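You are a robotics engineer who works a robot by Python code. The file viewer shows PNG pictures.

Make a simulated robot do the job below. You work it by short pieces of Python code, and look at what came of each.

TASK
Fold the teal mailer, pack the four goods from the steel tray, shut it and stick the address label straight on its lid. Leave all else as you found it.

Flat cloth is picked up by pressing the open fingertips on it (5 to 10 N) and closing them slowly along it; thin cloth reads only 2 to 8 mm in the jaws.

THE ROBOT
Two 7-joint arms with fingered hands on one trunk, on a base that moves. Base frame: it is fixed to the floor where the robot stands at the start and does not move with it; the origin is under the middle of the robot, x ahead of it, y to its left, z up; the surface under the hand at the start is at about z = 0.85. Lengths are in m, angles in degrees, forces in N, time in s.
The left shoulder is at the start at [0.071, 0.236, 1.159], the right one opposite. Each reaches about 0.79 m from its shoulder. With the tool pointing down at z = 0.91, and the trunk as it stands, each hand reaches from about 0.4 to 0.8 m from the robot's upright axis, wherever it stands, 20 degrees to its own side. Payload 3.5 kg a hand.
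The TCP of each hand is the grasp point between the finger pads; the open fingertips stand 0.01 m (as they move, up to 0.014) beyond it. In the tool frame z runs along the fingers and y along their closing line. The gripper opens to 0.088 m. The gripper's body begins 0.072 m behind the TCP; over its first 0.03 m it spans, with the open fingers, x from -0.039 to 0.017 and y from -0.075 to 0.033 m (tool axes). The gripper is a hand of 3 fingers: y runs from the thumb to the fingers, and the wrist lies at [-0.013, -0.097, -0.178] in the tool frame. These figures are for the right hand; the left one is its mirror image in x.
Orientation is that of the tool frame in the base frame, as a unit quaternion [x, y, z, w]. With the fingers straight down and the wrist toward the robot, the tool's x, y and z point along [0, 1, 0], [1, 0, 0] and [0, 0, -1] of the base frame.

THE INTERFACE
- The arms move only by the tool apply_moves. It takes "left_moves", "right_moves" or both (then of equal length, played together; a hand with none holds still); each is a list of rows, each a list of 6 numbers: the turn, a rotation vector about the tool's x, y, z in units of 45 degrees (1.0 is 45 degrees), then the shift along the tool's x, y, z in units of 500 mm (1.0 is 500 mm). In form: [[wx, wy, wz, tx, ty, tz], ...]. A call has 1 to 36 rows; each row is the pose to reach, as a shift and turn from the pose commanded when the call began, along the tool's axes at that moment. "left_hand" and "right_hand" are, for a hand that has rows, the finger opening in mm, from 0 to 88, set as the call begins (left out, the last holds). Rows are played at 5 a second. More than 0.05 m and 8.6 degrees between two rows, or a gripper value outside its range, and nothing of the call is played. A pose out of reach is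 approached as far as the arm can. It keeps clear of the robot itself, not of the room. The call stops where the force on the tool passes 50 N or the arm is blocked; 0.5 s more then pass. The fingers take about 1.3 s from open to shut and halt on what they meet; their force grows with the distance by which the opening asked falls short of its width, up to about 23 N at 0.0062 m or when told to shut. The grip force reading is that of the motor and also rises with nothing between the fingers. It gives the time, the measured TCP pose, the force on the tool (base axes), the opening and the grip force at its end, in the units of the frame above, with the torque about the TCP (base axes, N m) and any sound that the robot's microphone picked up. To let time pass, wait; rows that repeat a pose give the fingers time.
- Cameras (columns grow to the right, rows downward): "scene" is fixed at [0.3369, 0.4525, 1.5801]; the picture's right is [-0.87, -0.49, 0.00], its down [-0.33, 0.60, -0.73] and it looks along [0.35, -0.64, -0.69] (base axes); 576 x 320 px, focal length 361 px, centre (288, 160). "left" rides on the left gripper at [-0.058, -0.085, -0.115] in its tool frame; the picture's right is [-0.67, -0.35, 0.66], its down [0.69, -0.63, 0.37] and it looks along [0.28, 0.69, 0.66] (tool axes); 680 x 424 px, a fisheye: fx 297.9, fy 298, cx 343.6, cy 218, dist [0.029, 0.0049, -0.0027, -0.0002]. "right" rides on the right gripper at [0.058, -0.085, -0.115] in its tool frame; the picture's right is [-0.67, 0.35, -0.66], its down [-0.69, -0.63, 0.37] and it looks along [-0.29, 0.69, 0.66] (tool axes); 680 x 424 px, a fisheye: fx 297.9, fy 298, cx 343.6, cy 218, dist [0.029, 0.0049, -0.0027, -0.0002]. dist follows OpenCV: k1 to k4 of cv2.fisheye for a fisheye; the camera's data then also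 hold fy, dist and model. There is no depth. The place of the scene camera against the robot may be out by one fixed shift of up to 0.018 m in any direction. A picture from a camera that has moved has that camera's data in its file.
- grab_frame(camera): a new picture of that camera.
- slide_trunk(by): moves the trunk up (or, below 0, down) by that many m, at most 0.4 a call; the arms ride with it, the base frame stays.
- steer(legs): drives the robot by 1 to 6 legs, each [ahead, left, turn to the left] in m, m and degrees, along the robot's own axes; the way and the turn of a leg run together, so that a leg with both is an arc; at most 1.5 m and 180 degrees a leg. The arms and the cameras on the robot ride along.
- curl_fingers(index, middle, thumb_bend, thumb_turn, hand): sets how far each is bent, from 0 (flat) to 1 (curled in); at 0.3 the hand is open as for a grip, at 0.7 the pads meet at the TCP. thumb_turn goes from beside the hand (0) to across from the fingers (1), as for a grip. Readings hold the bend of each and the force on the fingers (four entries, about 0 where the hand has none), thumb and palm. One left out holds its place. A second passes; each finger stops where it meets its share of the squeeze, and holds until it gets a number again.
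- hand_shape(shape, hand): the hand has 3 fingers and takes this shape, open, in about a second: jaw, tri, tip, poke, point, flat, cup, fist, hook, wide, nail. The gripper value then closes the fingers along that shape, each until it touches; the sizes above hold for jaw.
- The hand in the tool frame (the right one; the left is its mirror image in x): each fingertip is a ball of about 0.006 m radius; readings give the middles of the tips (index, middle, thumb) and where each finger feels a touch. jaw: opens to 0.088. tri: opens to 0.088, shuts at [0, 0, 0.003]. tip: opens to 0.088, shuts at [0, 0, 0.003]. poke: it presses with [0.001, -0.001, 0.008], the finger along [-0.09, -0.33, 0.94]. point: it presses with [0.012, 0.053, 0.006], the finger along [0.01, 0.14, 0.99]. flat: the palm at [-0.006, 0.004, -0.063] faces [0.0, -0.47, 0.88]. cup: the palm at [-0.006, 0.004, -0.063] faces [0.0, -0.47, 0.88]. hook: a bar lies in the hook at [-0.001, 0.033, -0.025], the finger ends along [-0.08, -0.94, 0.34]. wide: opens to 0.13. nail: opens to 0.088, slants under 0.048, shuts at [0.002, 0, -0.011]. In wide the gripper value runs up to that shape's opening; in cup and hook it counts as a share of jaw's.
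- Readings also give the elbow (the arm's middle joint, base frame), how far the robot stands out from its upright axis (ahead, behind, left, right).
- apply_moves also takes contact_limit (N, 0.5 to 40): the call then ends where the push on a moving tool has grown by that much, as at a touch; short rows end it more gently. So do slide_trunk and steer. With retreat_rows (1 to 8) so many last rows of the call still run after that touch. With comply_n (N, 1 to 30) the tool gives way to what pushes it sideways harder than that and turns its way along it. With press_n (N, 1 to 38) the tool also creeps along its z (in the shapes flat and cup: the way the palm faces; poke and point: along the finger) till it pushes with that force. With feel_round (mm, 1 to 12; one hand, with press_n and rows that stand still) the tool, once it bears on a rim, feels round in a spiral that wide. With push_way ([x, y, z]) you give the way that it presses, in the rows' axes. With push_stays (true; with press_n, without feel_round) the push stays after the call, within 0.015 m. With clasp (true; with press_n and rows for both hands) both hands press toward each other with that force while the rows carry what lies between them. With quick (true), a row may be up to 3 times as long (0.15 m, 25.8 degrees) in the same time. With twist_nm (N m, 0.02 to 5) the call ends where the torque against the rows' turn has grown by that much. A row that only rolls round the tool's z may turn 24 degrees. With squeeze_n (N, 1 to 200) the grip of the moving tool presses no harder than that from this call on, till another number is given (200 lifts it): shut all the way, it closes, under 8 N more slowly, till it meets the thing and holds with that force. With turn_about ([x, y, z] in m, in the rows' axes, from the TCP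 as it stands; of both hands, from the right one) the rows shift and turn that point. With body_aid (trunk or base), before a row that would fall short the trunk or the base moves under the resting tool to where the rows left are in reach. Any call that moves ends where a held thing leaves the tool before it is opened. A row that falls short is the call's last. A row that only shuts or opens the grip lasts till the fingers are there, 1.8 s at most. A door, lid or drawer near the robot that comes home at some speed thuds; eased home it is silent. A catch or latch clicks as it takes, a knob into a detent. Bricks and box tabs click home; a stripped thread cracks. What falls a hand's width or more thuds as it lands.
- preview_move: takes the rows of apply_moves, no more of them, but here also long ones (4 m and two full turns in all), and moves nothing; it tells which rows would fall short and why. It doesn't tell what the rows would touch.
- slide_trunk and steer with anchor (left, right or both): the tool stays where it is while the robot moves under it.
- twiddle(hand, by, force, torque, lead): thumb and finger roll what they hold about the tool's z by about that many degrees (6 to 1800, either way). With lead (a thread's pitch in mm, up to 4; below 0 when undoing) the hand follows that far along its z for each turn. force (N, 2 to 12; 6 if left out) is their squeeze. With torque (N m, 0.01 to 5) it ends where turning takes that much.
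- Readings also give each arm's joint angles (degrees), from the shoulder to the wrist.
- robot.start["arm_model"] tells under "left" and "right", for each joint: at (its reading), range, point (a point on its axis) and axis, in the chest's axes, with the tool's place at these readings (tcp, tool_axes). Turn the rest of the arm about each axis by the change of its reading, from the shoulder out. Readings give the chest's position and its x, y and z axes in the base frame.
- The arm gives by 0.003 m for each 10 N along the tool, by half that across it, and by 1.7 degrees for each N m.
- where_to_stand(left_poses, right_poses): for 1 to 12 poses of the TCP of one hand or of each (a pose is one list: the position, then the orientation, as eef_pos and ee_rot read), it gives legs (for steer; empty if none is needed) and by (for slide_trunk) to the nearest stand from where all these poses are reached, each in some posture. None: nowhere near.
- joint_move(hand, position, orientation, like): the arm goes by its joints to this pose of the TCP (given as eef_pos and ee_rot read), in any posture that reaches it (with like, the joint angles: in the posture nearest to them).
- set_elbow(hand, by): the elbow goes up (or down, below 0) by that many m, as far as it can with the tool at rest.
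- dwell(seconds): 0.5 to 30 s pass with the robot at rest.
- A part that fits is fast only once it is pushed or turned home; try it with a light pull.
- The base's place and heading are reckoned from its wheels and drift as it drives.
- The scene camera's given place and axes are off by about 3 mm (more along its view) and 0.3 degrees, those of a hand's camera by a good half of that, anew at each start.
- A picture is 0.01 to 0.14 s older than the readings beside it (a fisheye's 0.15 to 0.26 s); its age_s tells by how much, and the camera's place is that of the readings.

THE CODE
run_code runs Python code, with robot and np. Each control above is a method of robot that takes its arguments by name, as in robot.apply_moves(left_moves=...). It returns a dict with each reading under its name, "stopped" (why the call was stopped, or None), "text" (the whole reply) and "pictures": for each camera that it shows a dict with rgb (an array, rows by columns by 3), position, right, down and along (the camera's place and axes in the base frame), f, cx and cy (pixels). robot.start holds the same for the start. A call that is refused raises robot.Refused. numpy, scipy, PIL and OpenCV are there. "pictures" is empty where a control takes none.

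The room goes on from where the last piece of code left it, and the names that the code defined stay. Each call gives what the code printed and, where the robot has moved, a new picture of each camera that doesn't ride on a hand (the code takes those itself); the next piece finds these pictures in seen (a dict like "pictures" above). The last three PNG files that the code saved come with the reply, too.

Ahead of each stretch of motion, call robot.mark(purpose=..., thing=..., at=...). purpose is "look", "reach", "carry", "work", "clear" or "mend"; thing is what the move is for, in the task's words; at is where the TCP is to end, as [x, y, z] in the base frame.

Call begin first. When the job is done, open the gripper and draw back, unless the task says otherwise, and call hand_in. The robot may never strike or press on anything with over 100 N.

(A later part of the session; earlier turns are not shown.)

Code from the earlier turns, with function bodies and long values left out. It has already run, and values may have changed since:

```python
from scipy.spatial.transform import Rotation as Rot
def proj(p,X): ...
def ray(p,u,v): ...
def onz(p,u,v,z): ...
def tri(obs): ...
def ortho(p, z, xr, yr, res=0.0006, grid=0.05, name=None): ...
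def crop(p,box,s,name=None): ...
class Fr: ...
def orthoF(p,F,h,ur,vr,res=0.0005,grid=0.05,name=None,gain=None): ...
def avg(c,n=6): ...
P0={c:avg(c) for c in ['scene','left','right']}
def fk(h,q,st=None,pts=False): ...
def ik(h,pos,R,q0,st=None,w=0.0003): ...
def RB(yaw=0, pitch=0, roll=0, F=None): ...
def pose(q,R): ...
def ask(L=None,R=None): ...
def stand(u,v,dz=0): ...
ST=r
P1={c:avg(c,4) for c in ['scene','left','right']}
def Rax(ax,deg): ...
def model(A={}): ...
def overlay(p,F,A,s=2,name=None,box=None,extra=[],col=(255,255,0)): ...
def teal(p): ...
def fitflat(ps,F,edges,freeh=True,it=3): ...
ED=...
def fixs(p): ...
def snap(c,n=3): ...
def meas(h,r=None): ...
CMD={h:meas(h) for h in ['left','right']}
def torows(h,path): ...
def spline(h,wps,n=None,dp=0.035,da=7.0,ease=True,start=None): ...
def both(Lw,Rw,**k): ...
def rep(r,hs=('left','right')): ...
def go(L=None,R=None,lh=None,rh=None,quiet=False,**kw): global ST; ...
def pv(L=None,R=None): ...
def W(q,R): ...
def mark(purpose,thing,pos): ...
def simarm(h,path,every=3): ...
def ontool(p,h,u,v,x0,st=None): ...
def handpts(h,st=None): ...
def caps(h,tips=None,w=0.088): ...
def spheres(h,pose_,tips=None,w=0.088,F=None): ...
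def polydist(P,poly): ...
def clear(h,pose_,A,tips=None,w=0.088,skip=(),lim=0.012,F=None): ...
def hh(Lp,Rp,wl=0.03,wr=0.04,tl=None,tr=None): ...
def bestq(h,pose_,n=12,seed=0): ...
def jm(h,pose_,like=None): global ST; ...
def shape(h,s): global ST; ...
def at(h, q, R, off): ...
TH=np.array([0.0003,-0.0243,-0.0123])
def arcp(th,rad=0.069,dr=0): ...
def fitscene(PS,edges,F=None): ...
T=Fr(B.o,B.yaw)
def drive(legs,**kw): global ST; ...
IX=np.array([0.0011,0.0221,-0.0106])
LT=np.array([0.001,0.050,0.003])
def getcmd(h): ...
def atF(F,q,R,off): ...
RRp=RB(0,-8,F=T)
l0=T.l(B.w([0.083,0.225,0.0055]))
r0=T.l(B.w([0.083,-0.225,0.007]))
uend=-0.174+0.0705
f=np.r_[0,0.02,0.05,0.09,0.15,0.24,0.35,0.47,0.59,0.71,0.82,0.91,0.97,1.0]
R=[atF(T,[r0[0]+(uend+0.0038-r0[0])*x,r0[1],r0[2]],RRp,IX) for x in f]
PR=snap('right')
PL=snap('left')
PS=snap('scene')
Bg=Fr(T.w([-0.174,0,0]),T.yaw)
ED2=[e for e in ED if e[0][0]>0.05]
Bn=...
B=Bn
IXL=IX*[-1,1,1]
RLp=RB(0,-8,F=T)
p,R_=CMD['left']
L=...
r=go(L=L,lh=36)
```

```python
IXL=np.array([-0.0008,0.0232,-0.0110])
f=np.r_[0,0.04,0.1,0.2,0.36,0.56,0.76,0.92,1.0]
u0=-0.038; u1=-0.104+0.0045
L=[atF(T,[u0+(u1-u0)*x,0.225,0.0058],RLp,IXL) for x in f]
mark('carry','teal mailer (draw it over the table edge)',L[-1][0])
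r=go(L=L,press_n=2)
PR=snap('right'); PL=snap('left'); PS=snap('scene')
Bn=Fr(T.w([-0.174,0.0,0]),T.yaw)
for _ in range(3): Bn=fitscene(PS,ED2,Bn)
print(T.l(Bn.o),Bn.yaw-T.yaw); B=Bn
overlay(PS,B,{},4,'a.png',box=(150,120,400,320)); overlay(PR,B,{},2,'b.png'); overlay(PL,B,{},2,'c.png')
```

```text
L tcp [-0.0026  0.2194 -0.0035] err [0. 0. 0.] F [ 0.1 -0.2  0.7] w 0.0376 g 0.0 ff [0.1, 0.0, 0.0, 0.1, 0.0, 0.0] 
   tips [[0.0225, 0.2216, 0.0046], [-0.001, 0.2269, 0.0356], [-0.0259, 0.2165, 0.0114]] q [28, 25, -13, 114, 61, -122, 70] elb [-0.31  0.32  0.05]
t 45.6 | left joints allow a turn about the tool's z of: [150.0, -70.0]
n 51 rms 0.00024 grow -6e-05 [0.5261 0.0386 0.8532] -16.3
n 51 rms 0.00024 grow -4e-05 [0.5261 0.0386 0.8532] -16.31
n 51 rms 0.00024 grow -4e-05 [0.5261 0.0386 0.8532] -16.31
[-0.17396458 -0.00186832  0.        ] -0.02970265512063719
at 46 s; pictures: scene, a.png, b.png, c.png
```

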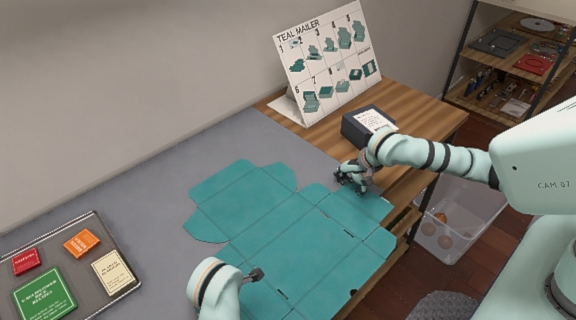

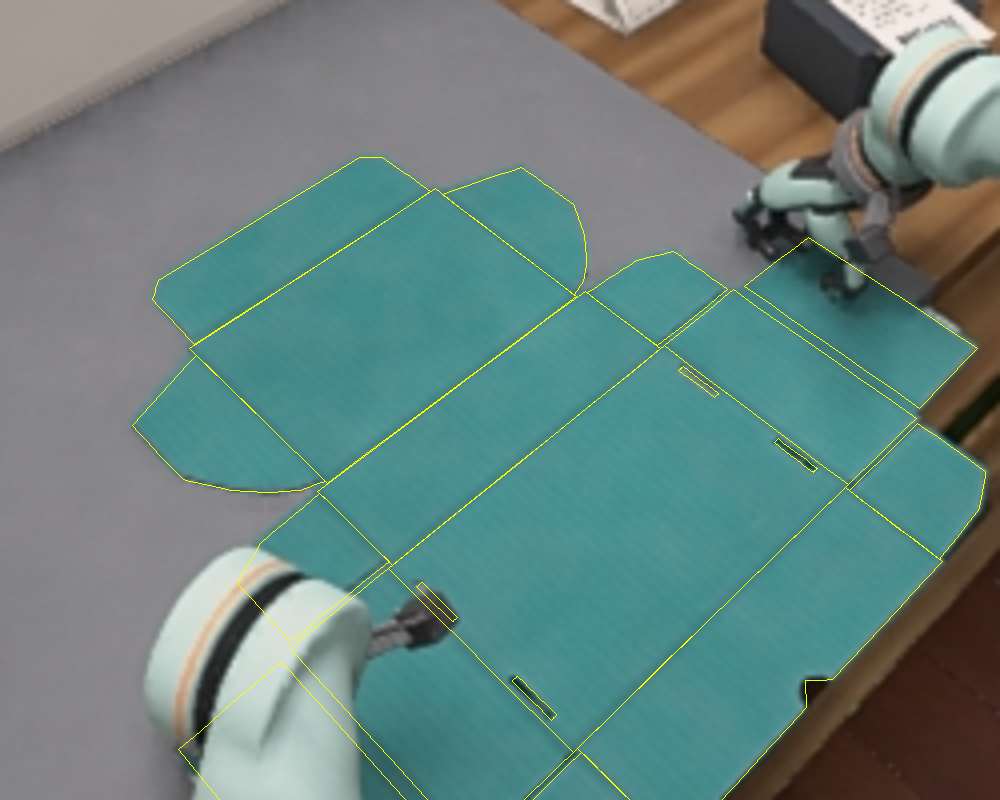

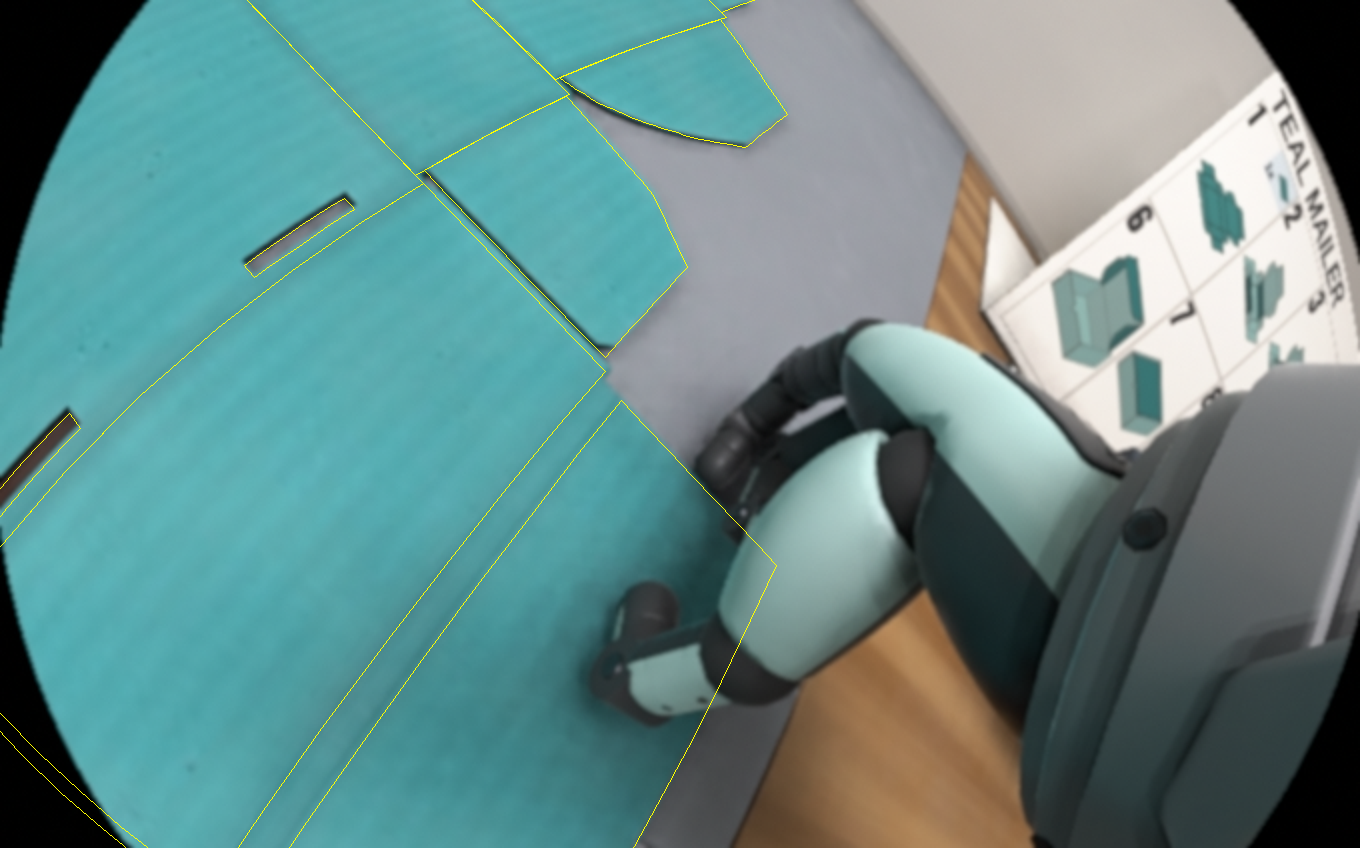

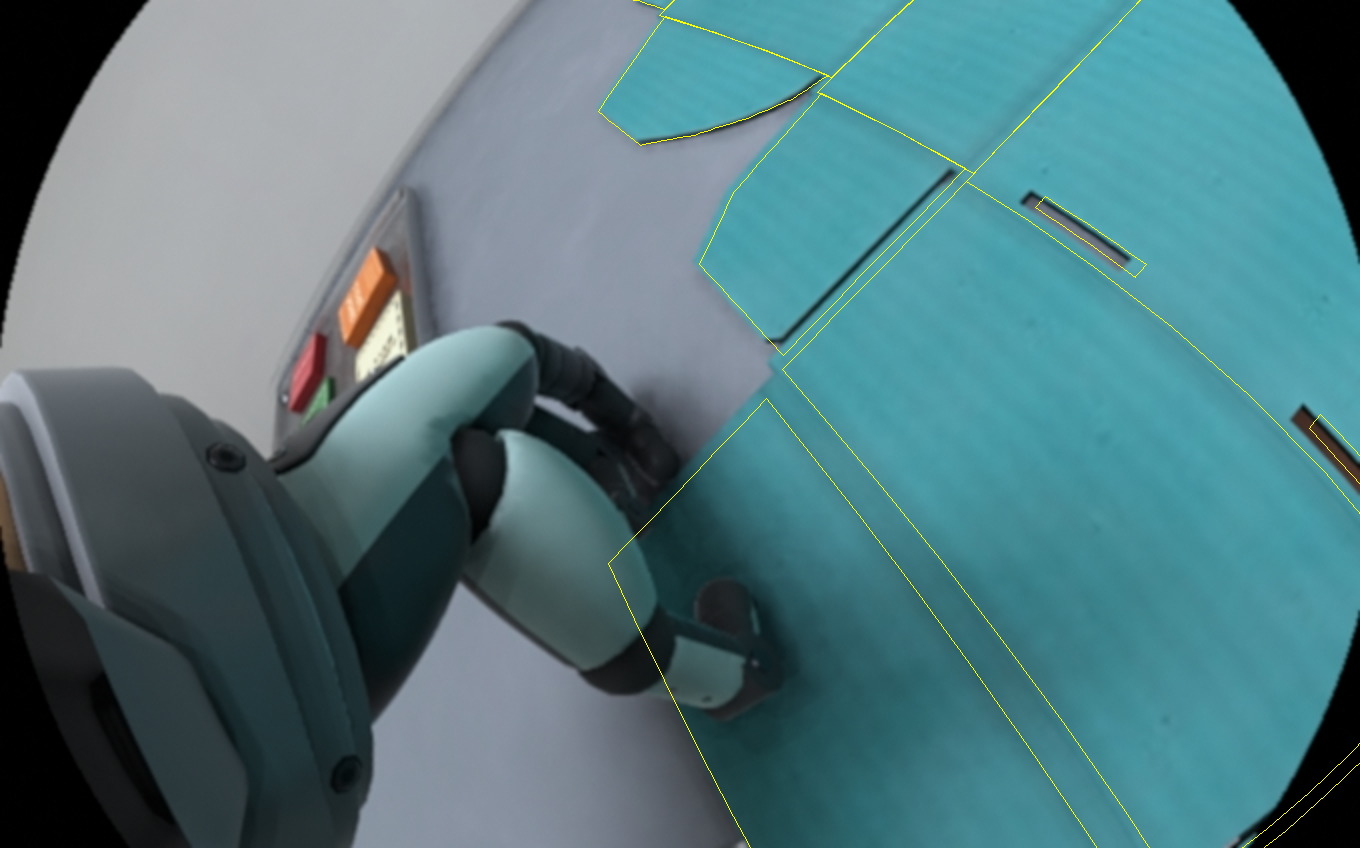

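```python
getcmd('left'); getcmd('right')
RL=RB(-55,1)
Lh=W([-0.012,0.055,0.013],RL)
p,R_=CMD['left']
Lw=[(p+B.R@[0.004,-0.002,0.022],R_),W([0.01,0.12,0.04],RB(-35,-2)),W([-0.011,0.058,0.025],RL),Lh]
p,R_=CMD['right']
IX4=np.array([0.0011,0.0255,-0.0106])
Rf=RB(5,-20)
Rw_=[(p+B.R@[0.012,0,0.018],R_),at('right',[0.24,-0.15,0.035],RB(4,-17),IX4),at('right',[0.287,-0.128,0.022],Rf,IX4),at('right',[0.287,-0.128,0.0095],Rf,IX4)]
L,R=both(Lw,Rw_); print(len(L)); pv(L,R); simarm('left',L,4); simarm('right',R,4)
def lidpose(th,rho=0.187,off=0.008,v=-0.128):
    t=np.radians(th); return np.array([0.074+rho*np.cos(t)+off*np.sin(t),v,rho*np.sin(t)-off*np.cos(t)])
arc=[at('right',lidpose(t),RB(np.interp(t,[5,60,110],[5,10,20]),np.interp(t,[5,50,90,110],[-20,-5,0,0])),IX4) for t in np.arange(10,116,7.5)]
simarm('right',R+arc,2)
for t,ps_ in zip(np.arange(10,116,7.5),arc):
    print(t,clear('right',ps_,{'back':t},tips=ST['right_fingertips'],lim=0.008),hh(Lh,ps_,0.088,0.04))
```

```text
left cmd-meas [-0.5  1.2  0.1]
right cmd-meas [-0.1  0.9 -1. ]
12
preview: right hand would fall short: row 11, 12 (row 11: the arm is stretched; short by 0.01 m and 1.0 degrees; the last pose is in reach with the trunk moved by -0.15 m; with body_aid the robot looks for a place from which the rows are in reach)
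left fingertips at the last pose, as now bent (base frame): [[0.536, 0.072, 0.877], [0.536, 0.101, 0.905], [0.521, 0.119, 0.877]]
right fingertips at the last pose, as now bent (base frame): [[0.764, -0.165, 0.863], [0.747, -0.17, 0.898], [0.72, -0.156, 0.88]]
0 [  31.   24.  -12.  114.   64. -127.   73.] 0.0 0.0 elbow [-0.23  0.36  0.05] wrist [-0.02  0.24  0.21]
4 [  32.   24.  -15.  120.   70. -124.   60.] 0.0 0.0 elbow [-0.22  0.36  0.05] wrist [-0.04  0.21  0.22]
8 [  33.   19.  -23.  122.   72. -116.   44.] 0.0 0.0 elbow [-0.22  0.33  0.05] wrist [-0.06  0.16  0.22]
11 [  31.   17.  -26.  118.   70. -108.   30.] 0.0 0.0 elbow [-0.23  0.32  0.04] wrist [-0.06  0.14  0.19]
0 [  35.   50.  -26.  113.   72. -104.   77.] 0.0 0.0 elbow [-0.22 -0.42  0.13] wrist [-0.01 -0.24  0.2 ]
4 [  50.   42.  -29.   93.   76. -106.   70.] 0.0 0.0 elbow [-0.16 -0.37  0.15] wrist [ 0.07 -0.21  0.22]
8 [ 71.  26. -33.  51.  73. -97.  50.] 0.0 0.0 elbow [-0.08 -0.27  0.2 ] wrist [ 0.19 -0.16  0.23]
11 [ 87.  15. -60.  11.  93. -74.  29.] 7.3 2.0 elbow [-0.06 -0.18  0.26] wrist [ 0.22 -0.15  0.21]
0 [  35.   50.  -26.  113.   72. -104.   77.] 0.0 0.0 elbow [-0.22 -0.42  0.13] wrist [-0.01 -0.24  0.2 ]
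2 [  41.   47.  -27.  106.   75. -106.   74.] 0.0 0.0 elbow [-0.19 -0.41  0.14] wrist [ 0.02 -0.23  0.21]
4 [  50.   42.  -29.   93.   76. -106.   70.] 0.0 0.0 elbow [-0.16 -0.37  0.15] wrist [ 0.07 -0.21  0.22]
6 [  60.   34.  -31.   75.   75. -104.   62.] 0.0 0.0 elbow [-0.11 -0.32  0.17] wrist [ 0.13 -0.19  0.23]
8 [ 71.  26. -33.  51.  73. -97.  50.] 0.0 0.0 elbow [-0.08 -0.27  0.2 ] wrist [ 0.19 -0.16  0.23]
10 [ 87.  15. -51.  11.  86. -77.  29.] 5.6 1.5 elbow [-0.06 -0.18  0.27] wrist [ 0.22 -0.15  0.22]
12 [ 89.  11.  -6.   4.  44. -79.  25.] 10.1 2.8 elbow [-0.06 -0.17  0.28] wrist [ 0.22 -0.15  0.22]
14 [ 93.  12.   8.   4.  33. -85.  24.] 27.4 7.8 elbow [-0.06 -0.18  0.31] wrist [ 0.22 -0.15  0.27]
16 [ 97.  13.   8.   4.  37. -91.  25.] 48.5 14.0 elbow [-0.06 -0.18  0.33] wrist [ 0.22 -0.15  0.31]
18 [ 100.   14.    7.    4.   43. -100.   27.] 71.4 20.8 elbow [-0.06 -0.17  0.35] wrist [ 0.22 -0.14  0.35]
20 [ 103.   15.    6.    4.   50. -110.   28.] 94.3 27.2 elbow [-0.06 -0.17  0.36] wrist [ 0.22 -0.15  0.37]
22 [ 104.   15.    4.    4.   60. -120.   30.] 120.5 34.0 elbow [-0.06 -0.17  0.37] wrist [ 0.22 -0.15  0.39]
24 [ 104.   16.    4.    4.   69. -129.   33.] 147.5 40.3 elbow [-0.06 -0.17  0.37] wrist [ 0.22 -0.15  0.39]
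26 [ 102.   15.    2.    4.   76. -136.   35.] 174.4 46.3 elbow [-0.06 -0.17  0.36] wrist [ 0.22 -0.14  0.36]
10.0 {'flR/f0b': -1, 'flR/f0tip': -3, 'flR/f1b': 8} (184, 'f1a', 'cam')
17.5 {'flR/f0b': 0, 'flR/f0tip': -1, 'flR/f1b': 7} (186, 'palm', 'cam')
25.0 {'flR/f0b': 1, 'flR/f0tip': 0, 'flR/f1b': 6} (187, 'palm', 'cam')
32.5 {'flR/f0b': 2, 'flR/f0tip': 0, 'flR/f1b': 6, 'flR/f1tip': 8} (187, 'palm', 'cam')
40.0 {'flR/f0b': 3, 'flR/f0tip': 0, 'flR/f1b': 5, 'flR/f1tip': 7} (187, 'palm', 'cam')
47.5 {'flR/f0b': 4, 'flR/f0tip': 0, 'flR/f1b': 5, 'flR/f1tip': 7} (188, 'palm', 'cam')
55.0 {'flR/f0b': 6, 'flR/f0tip': 0, 'flR/f1b': 5, 'flR/f1tip': 7} (188, 'wrist', 'cam')
62.5 {'flR/f0b': 8, 'flR/f0tip': 0, 'flR/f1b': 5, 'flR/f1tip': 7} (185, 'wrist', 'cam')
70.0 {'flR/f0tip': 0, 'flR/f1b': 5, 'flR/f1tip': 7} (184, 'wrist', 'cam')
77.5 {'flR/f0tip': 0, 'flR/f1b': 6} (184, 'wrist', 'cam')
85.0 {'flR/f0tip': 0, 'flR/f1b': 7} (184, 'wrist', 'cam')
92.5 {'flR/f0tip': 0} (178, 'f0a', 'f0tip')
100.0 {'flR/f0tip': 1} (170, 'f0a', 'f0tip')
107.5 {'flR/f0tip': 1} (163, 'f0a', 'f0tip')
115.0 {'flR/f0tip': 1} (157, 'f0a', 'f0tip')
at 46 s; pictures: scene
```

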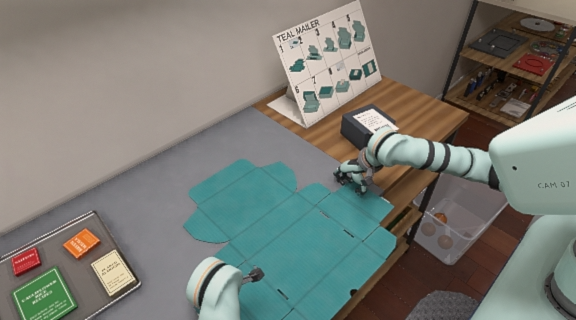

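```python
p,R_=CMD['right']
Rw_=[(p+B.R@[0.012,0,0.02],R_),at('right',[0.21,-0.165,0.065],RB(4,-10),IX4),at('right',[0.28,-0.13,0.075],RB(5,-10),IX4)]
L,R=both(Lw,Rw_); print(len(L)); r=pv(L,R)
assert 'every row' in r['text']
mark('reach','teal mailer (hold its floor, reach the lid flap)',R[-1][0])
r=go(L=L,R=R,lh=88,rh=40)
print(r['left_fingertips'],r['right_fingertips'])
```

```text
12
preview: every row is in reach
left fingertips at the last pose, as now bent (base frame): [[0.536, 0.072, 0.877], [0.536, 0.101, 0.905], [0.521, 0.119, 0.877]]
right fingertips at the last pose, as now bent (base frame): [[0.757, -0.165, 0.928], [0.734, -0.169, 0.96], [0.711, -0.156, 0.937]]
L tcp [-0.0119  0.054   0.0137] err [ 0.1 -1.   0.7] F [0.  0.6 0. ] w 0.0805 g 0.1 ff [0.0, 0.0, 0.0, 0.0, 0.0, 0.0] 
   tips [[0.0161, 0.0149, 0.013], [-0.0079, 0.061, 0.0528], [-0.0412, 0.0956, 0.0121]] q [31, 17, -26, 119, 70, -109, 30] elb [-0.23  0.32  0.04]
R tcp [ 0.2516 -0.1337  0.0693] err [-1.7 -0.2  0.3] F [-0.3  0.2 -0.1] w 0.0412 g 0.0 ff [0.0, 0.0, 0.0, 0.0, 0.0, 0.0] 
   tips [[0.2793, -0.1305, 0.0753], [0.2566, -0.1397, 0.1085], [0.2272, -0.135, 0.0862]] q [74, 26, -33, 52, 69, -93, 51] elb [-0.07 -0.26  0.22]
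t 48.4 | left joints allow a turn about the tool's z of: [270.0, -60.0] | right joints allow a turn about the tool's z of: [50.0, -40.0]
[[0.0006, 0.0481, 0.0015], [0.0074, -0.0028, -0.0391], [-0.0002, -0.0509, 0.0008]] [[0.0009, 0.0264, -0.0108], [-0.0064, -0.0024, -0.0394], [0.0007, -0.027, -0.0124]]
at 48 s; pictures: scene
```

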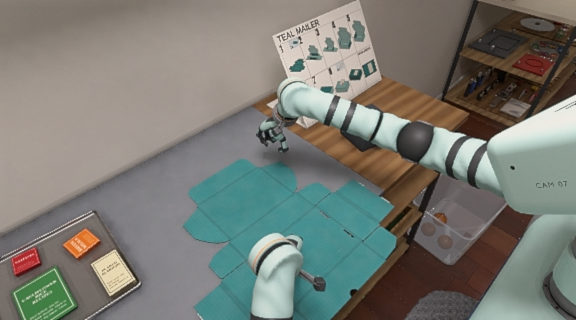

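```python
mark('work','teal mailer (rock it on the table edge)',B.w([-0.012,0.055,0.008]))
r=go(L=[Lh]*4,press_n=8)
getcmd('left'); Lhold=CMD['left']
def rock(pose_,deg):
    o=B.w([-0.018,0,-0.002]); Rr=Rot.from_rotvec(B.R[:,1]*np.radians(-deg)).as_matrix()
    return (o+Rr@(pose_[0]-o),Rr@pose_[1])
L=[rock(Lhold,d) for d in [1.5,4,7.5,11,13.7,15]]
pv(L)
r=go(L=L)
PR=snap('right'); PL=snap('left'); PS=snap('scene')
class Fg(Fr):
    def __init__(s,o,R,yaw): s.o=np.array(o); s.R=R; s.yaw=yaw
def tilted(F,deg):
    o=F.w([-0.018,0,-0.002]); Rr=Rot.from_rotvec(F.R[:,1]*np.radians(-deg)).as_matrix()
    return Fg(o+Rr@(F.o-o),Rr@F.R,F.yaw)
overlay(PS,tilted(B,15),{},4,'a.png',box=(150,100,400,320)); overlay(PR,tilted(B,15),{},2,'b.png'); overlay(PL,tilted(B,15),{},2,'c.png')
```

```text
L tcp [-0.0128  0.0539  0.0071] err [0. 0. 0.] F [ 1.2 -0.6  8.1] w 0.0862 g 0.0 ff [2.3, 0.0, 0.0, 0.0, 5.4, 0.0] 
   tips [[0.0148, 0.0134, 0.0059], [-0.0086, 0.0609, 0.0462], [-0.0422, 0.0955, 0.0057]] q [30, 17, -26, 118, 69, -107, 29] elb [-0.23  0.32  0.03]
t 49.9 | left_touch: [[-0.0001, 0.0476, 0.0061], -, [0.0011, -0.0514, 0.0053]] | left joints allow a turn about the tool's z of: [270.0, -60.0]
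left cmd-meas [ 1.   0.1 -3.2]
preview: every row is in reach
left fingertips at the last pose, as now bent (base frame): [[0.543, 0.048, 0.864], [0.524, 0.103, 0.896], [0.512, 0.142, 0.848]]
L tcp [-0.014   0.0519  0.0088] err [-0.4 -2.1  3.6] F [-2.1  1.5  6.6] w 0.0805 g 0.0 ff [1.6, 0.0, 0.0, 0.0, 5.7, 0.0] 
   tips [[0.0123, 0.0111, 0.0152], [-0.0199, 0.059, 0.0476], [-0.0422, 0.0934, -0.0002]] q [23, 17, -30, 126, 50, -94, 19] elb [-0.27  0.33  0.02]
t 51.6 | left_touch: [[-0.0017, 0.0491, 0.0059], -, [-0.0001, -0.0511, 0.0049]] | left joints allow a turn about the tool's z of: [280.0, -50.0] | the left forearm leant on something, up to 19 N
at 53 s; pictures: scene, a.png, b.png, c.png
```

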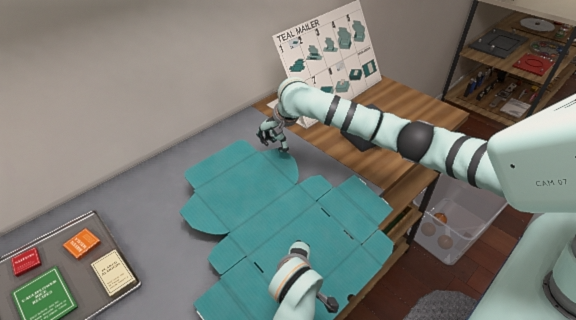

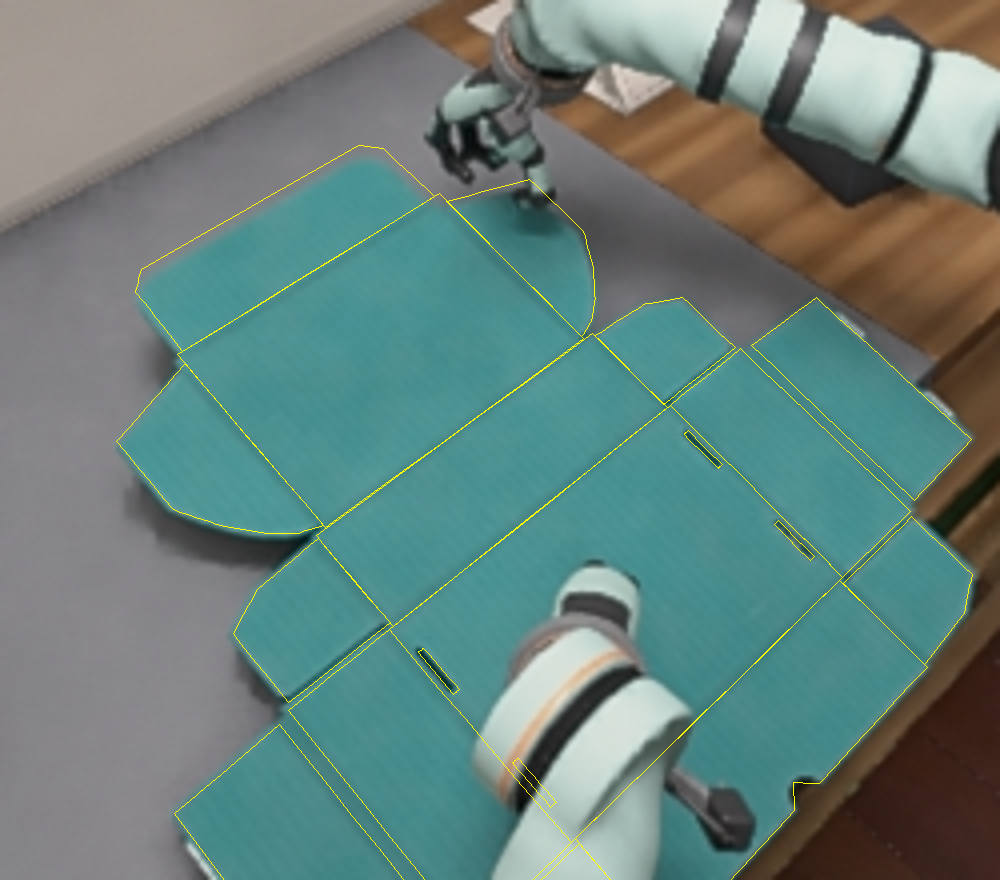

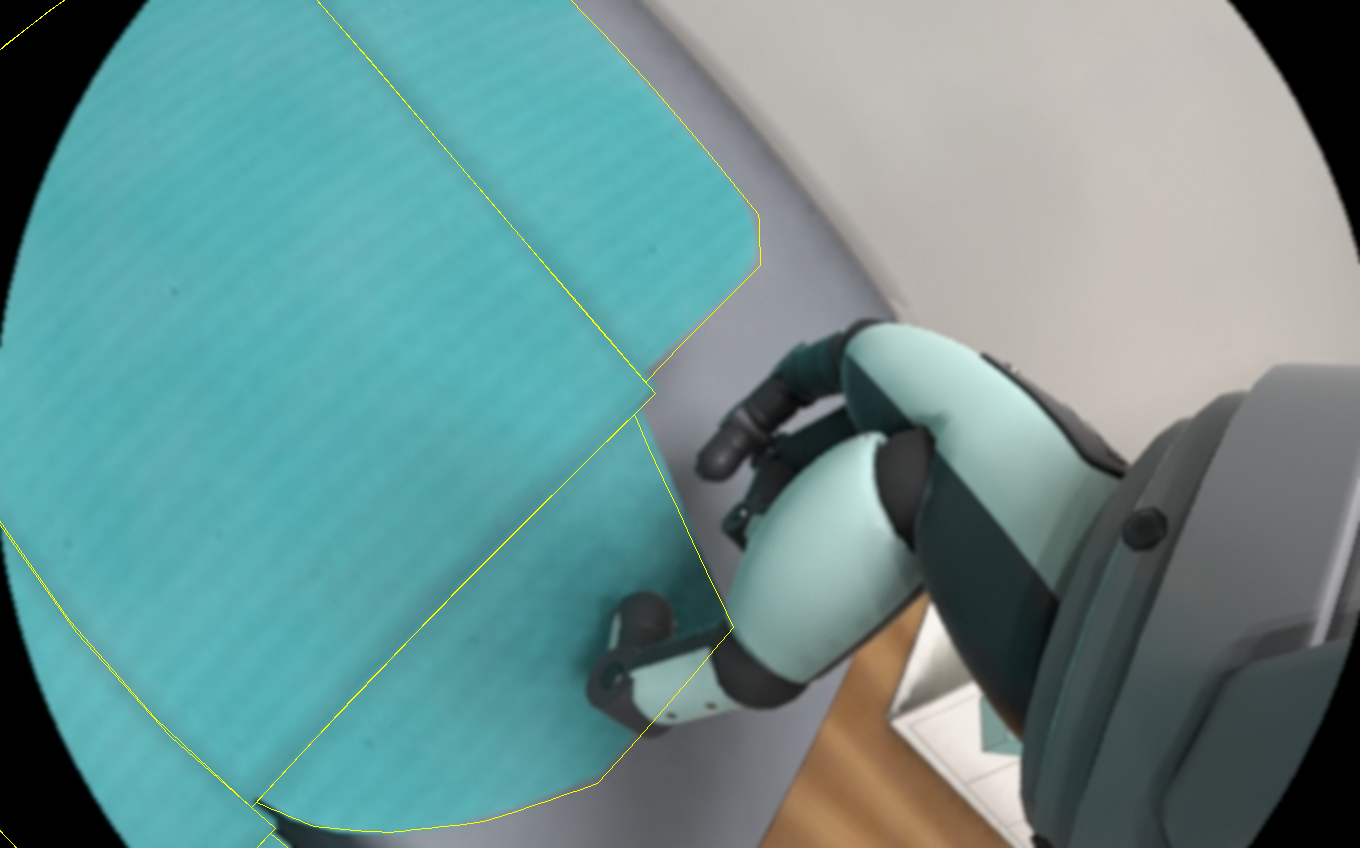

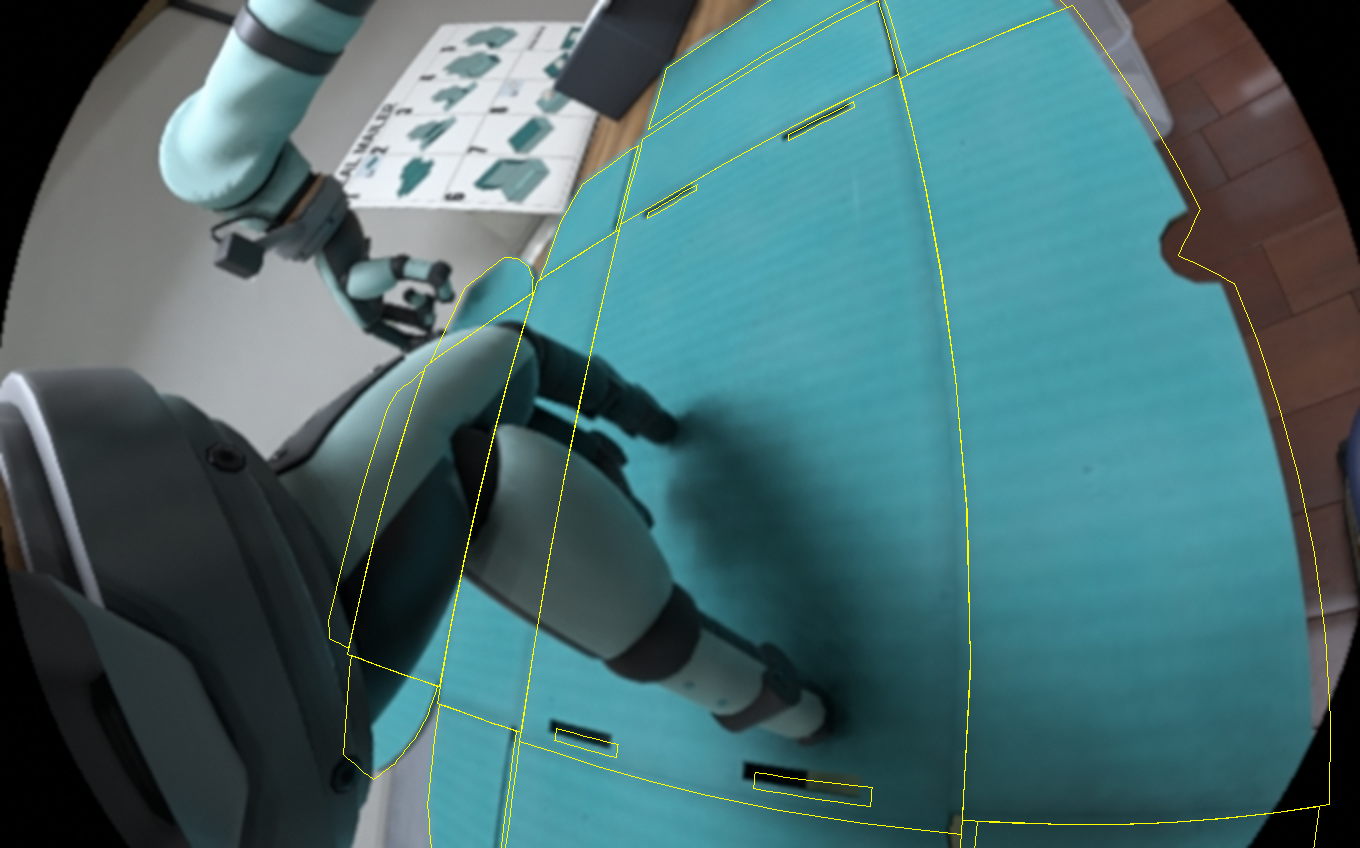

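```python
print(ST['text'])
PP=fk('left',ST['left_joint angles'],ST,True)[2]
print(T.l(PP).round(3)); print('scene cam',T.l(PS['position']).round(3))
r=robot.grab_frame(camera='left'); print(r['text'])
el=np.array(ST['left_elbow'])
for nm,p in [('P0 left',P0['left']),('P0 right',P0['right']),('P1 left',P1['left']),('P1 right',P1['right']),('PL',PL),('PR',PR),('PS',PS)]:
    print(nm,[proj(p,el+[0,0,dz]).round(0).tolist() for dz in (0,-0.3,-0.8)])
crop(PL,(0,0,680,424),2,'a.png'); crop(PR,(0,0,680,424),2,'b.png')
```

```text
time: 51.6
left_eef_pos: [0.5268, 0.0926, 0.8608]
left_ee_rot: [0.978, 0.162, 0.116, 0.063]
left_force: [-1.6, 2.0, 6.6]
left_ft_torque: [0.2, 0.09, 0.01]
left_gripper_width: 0.0805
left_grip_force: 0.0
left_shape: nail
left_bend: [0.32, 0.93, 0.3, 0.97]
left_finger forces: [1.6, 0.0, 0.0, 0.0, 5.7, 0.0]
left_fingertips: [[-0.0014, 0.0489, 0.0012], [0.0074, -0.0028, -0.0391], [-0.0002, -0.0509, 0.0008]]
left_touch: [[-0.0017, 0.0491, 0.0059], -, [-0.0001, -0.0511, 0.0049]]
left_joint angles: [22.9, 17.3, -30.3, 125.7, 49.6, -94.2, 19.1]
left_elbow: [0.354, 0.4283, 0.8705]
right_eef_pos: [0.7307, -0.1603, 0.9207]
right_ee_rot: [0.773, 0.628, -0.054, -0.068]
right_force: [-0.2, 0.1, 0.4]
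right_ft_torque: [0.0, -0.01, -0.02]
right_gripper_width: 0.0412
right_grip_force: 0.0
right_shape: nail
right_bend: [0.6, 0.93, 0.38, 1.0]
right_finger forces: [0.0, 0.0, 0.0, 0.0, 0.0, 0.0]
right_fingertips: [[0.0009, 0.0264, -0.0108], [-0.0064, -0.0024, -0.0394], [0.0007, -0.027, -0.0124]]
right_joint angles: [73.7, 25.9, -32.9, 52.4, 68.6, -92.5, 50.6]
right_elbow: [0.377, -0.1906, 1.073]
left joints allow a turn about the tool's z of: [280.0, -50.0]
the left forearm leant on something, up to 19 N
trunk travel left (down, up): [-0.23, 0.225]
robot x, y, heading: [0.1173, 0.1817, -16.0]
stands out: [0.748, 0.263, 0.373, 0.361]
chest position: [0.1296, 0.1739, 1.1531]
chest axes: [[0.9512, -0.276, -0.1381], [0.2788, 0.9603, 0.0009], [0.1324, -0.0394, 0.9904]]
stops so far: 1
[[-0.556  0.192  0.297]
 [-0.548  0.259  0.297]
 [-0.524  0.283  0.214]
 [-0.444  0.324  0.021]
 [-0.378  0.263  0.054]
 [-0.28   0.141  0.169]
 [-0.25   0.113  0.132]]
scene cam [-0.477  0.352  0.728]
taken
P0 left [[332.0, 549.0], [425.0, 491.0], [487.0, 439.0]]
P0 right [[-54.0, -41.0], [-38.0, 80.0], [3.0, 184.0]]
P1 left [[476.0, 682.0], [532.0, 579.0], [557.0, 490.0]]
P1 right [[-190.0, 111.0], [-123.0, 207.0], [-39.0, 272.0]]
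PL [[614.0, 693.0], [742.0, 539.0], [708.0, 429.0]]
PR [[-230.0, 248.0], [-145.0, 286.0], [-31.0, 301.0]]
PS [[288.0, 501.0], [288.0, 513.0], [288.0, 522.0]]
at 55 s; pictures: a.png, b.png
```

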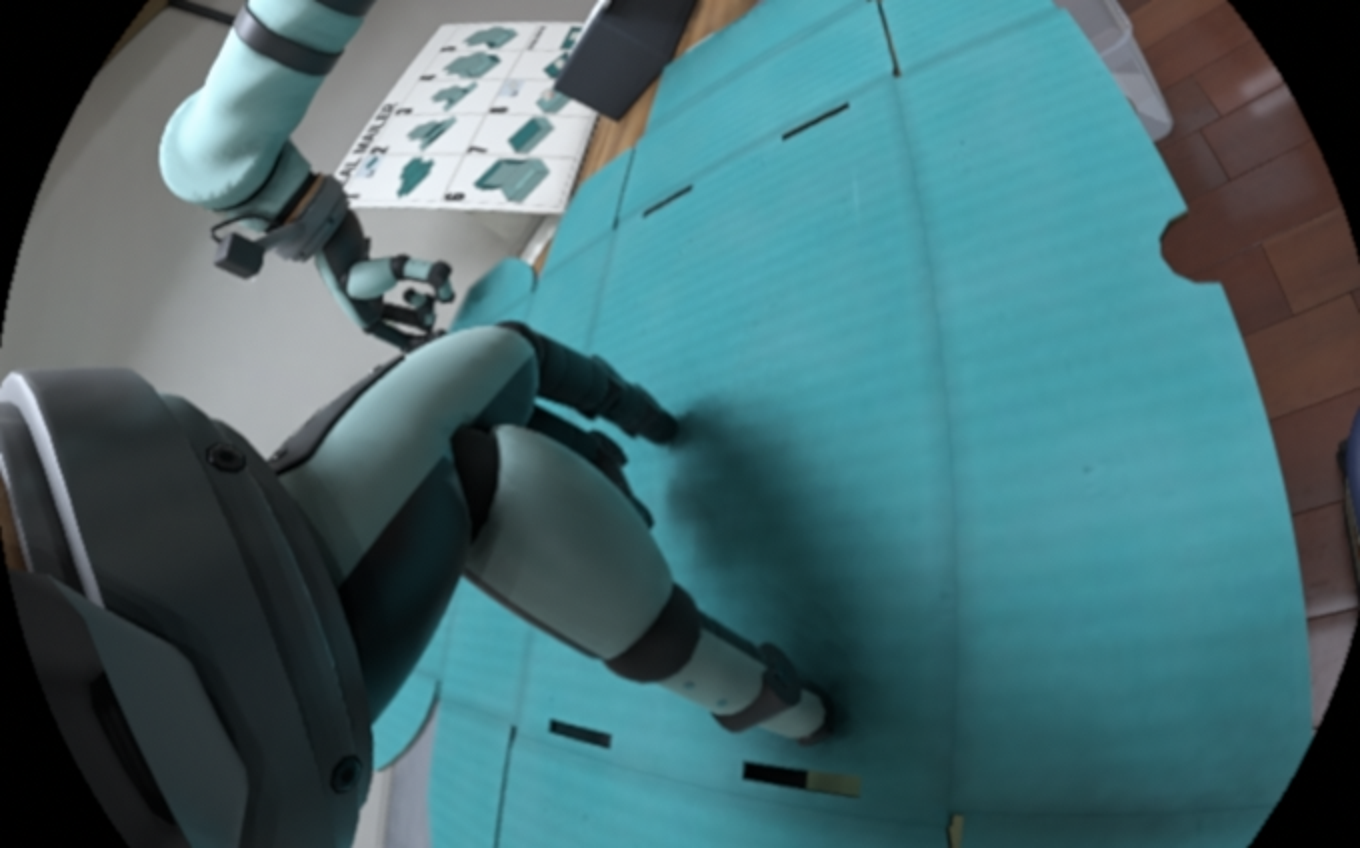

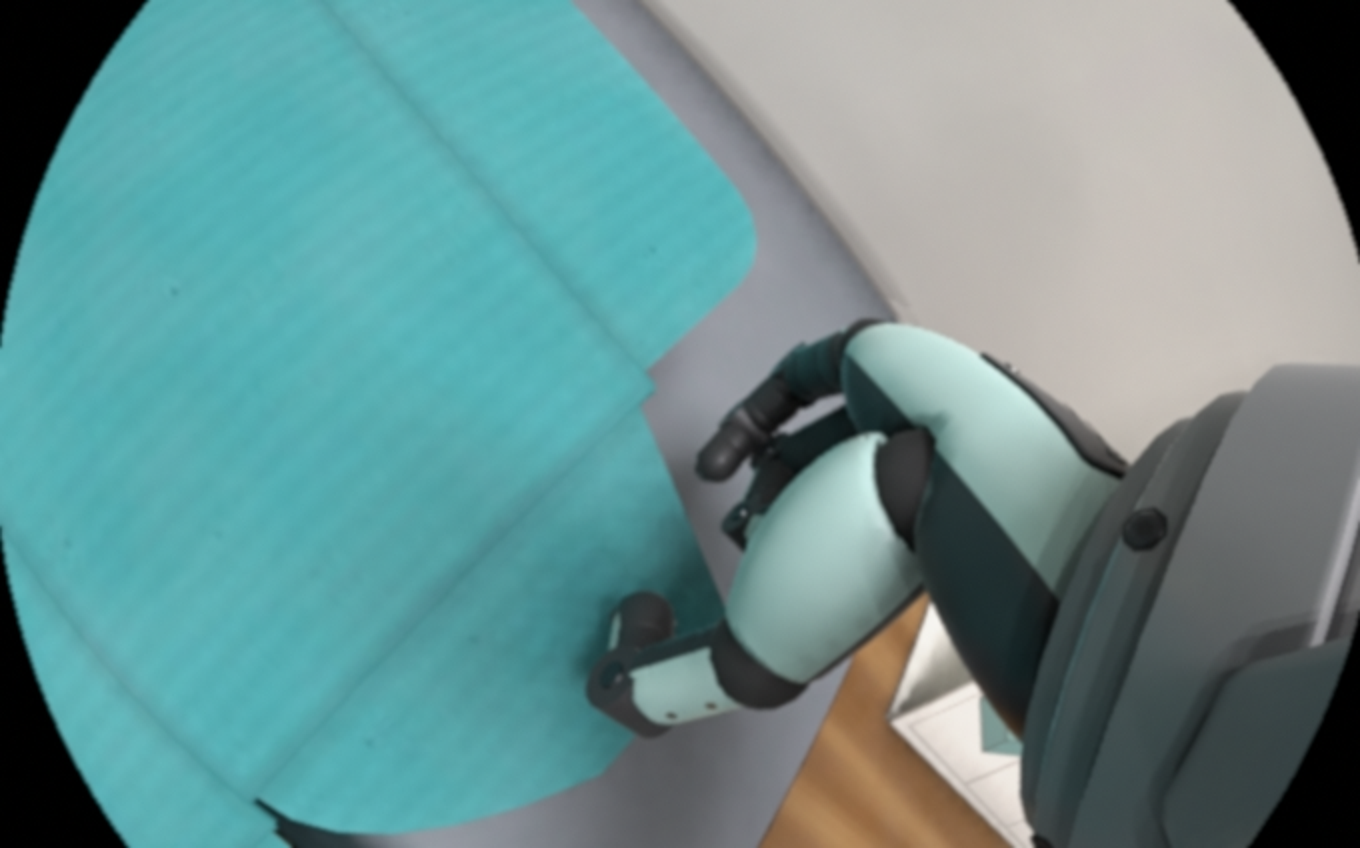

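```python
IX4=np.array([0.0009,0.0264,-0.0108])
R1=spline('right',[at('right',[0.279,-0.13,0.056],RB(5,-14),IX4),at('right',[0.270,-0.13,0.050],RB(5,-15),IX4),at('right',[0.2545,-0.13,0.049],RB(5,-14),IX4)],dp=0.011)
ths=[20,23,28,35,43,51,58,62]
def lidR(t): return RB(np.interp(t,[20,60,110],[5,10,20]),np.interp(t,[20,50,90,110],[-14,-5,0,0]))
R2=[at('right',lidpose(t,0.187,np.interp(t,[19,45],[0.011,0.008]),-0.13),lidR(t),IX4) for t in ths]
Lnow=CMD['left']
L=[Lnow]*len(R1)+[rock(Lhold,d) for d in [13,9.5,5.5,2,0,0,0,0]]
R=R1+R2
r=pv(L,R); assert 'every row' in r['text']
mark('work','teal mailer (back wall)',R[-1][0])
r=go(L=L,R=R)
PR=snap('right'); PL=snap('left'); PS=snap('scene')
A={'back':62}
overlay(PS,B,A,4,'a.png',box=(150,100,400,320)); overlay(PR,B,A,2,'b.png'); overlay(PL,B,A,2,'c.png')
```

```text
preview: every row is in reach
left fingertips at the last pose, as now bent (base frame): [[0.541, 0.055, 0.853], [0.535, 0.1, 0.895], [0.512, 0.14, 0.855]]
right fingertips at the last pose, as now bent (base frame): [[0.651, -0.134, 1.014], [0.623, -0.139, 1.044], [0.599, -0.128, 1.018]]
L tcp [-0.0129  0.0534  0.0099] err [-1.  -0.6  6. ] F [-1.2  0.8 10. ] w 0.0798 g 0.1 ff [10.1, 0.0, 0.1, 0.1, 0.5, 0.0] 
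   tips [[0.0088, 0.0206, 0.0078], [-0.0092, 0.0611, 0.0489], [-0.0421, 0.0944, 0.0075]] q [30, 16, -26, 118, 68, -106, 28] elb [-0.24  0.32  0.03]
R tcp [ 0.142  -0.1358  0.1541] err [-0.5 -0.1  1.9] F [ 1.7 -1.1  0.2] w 0.0407 g 0.1 ff [4.6, 4.1, 0.0, 0.0, 0.0, 0.0] 
   tips [[0.1666, -0.1302, 0.1636], [0.1431, -0.1421, 0.1936], [0.1161, -0.1397, 0.1681]] q [63, 40, -28, 99, 85, -117, 75] elb [-0.11 -0.35  0.2 ]
t 60.3 | left_touch: [[-0.0032, 0.0427, 0.0091], -, [-0.0002, -0.0493, 0.0069]] | right_touch: [[0.0008, 0.0219, -0.0117], [-0.0089, 0.0184, -0.0197], -] | left joints allow a turn about the tool's z of: [270.0, -60.0] | right joints allow a turn about the tool's z of: [100.0, -120.0] | the left forearm leant on something, up to 15 N
at 61 s; pictures: scene, a.png, b.png, c.png
```

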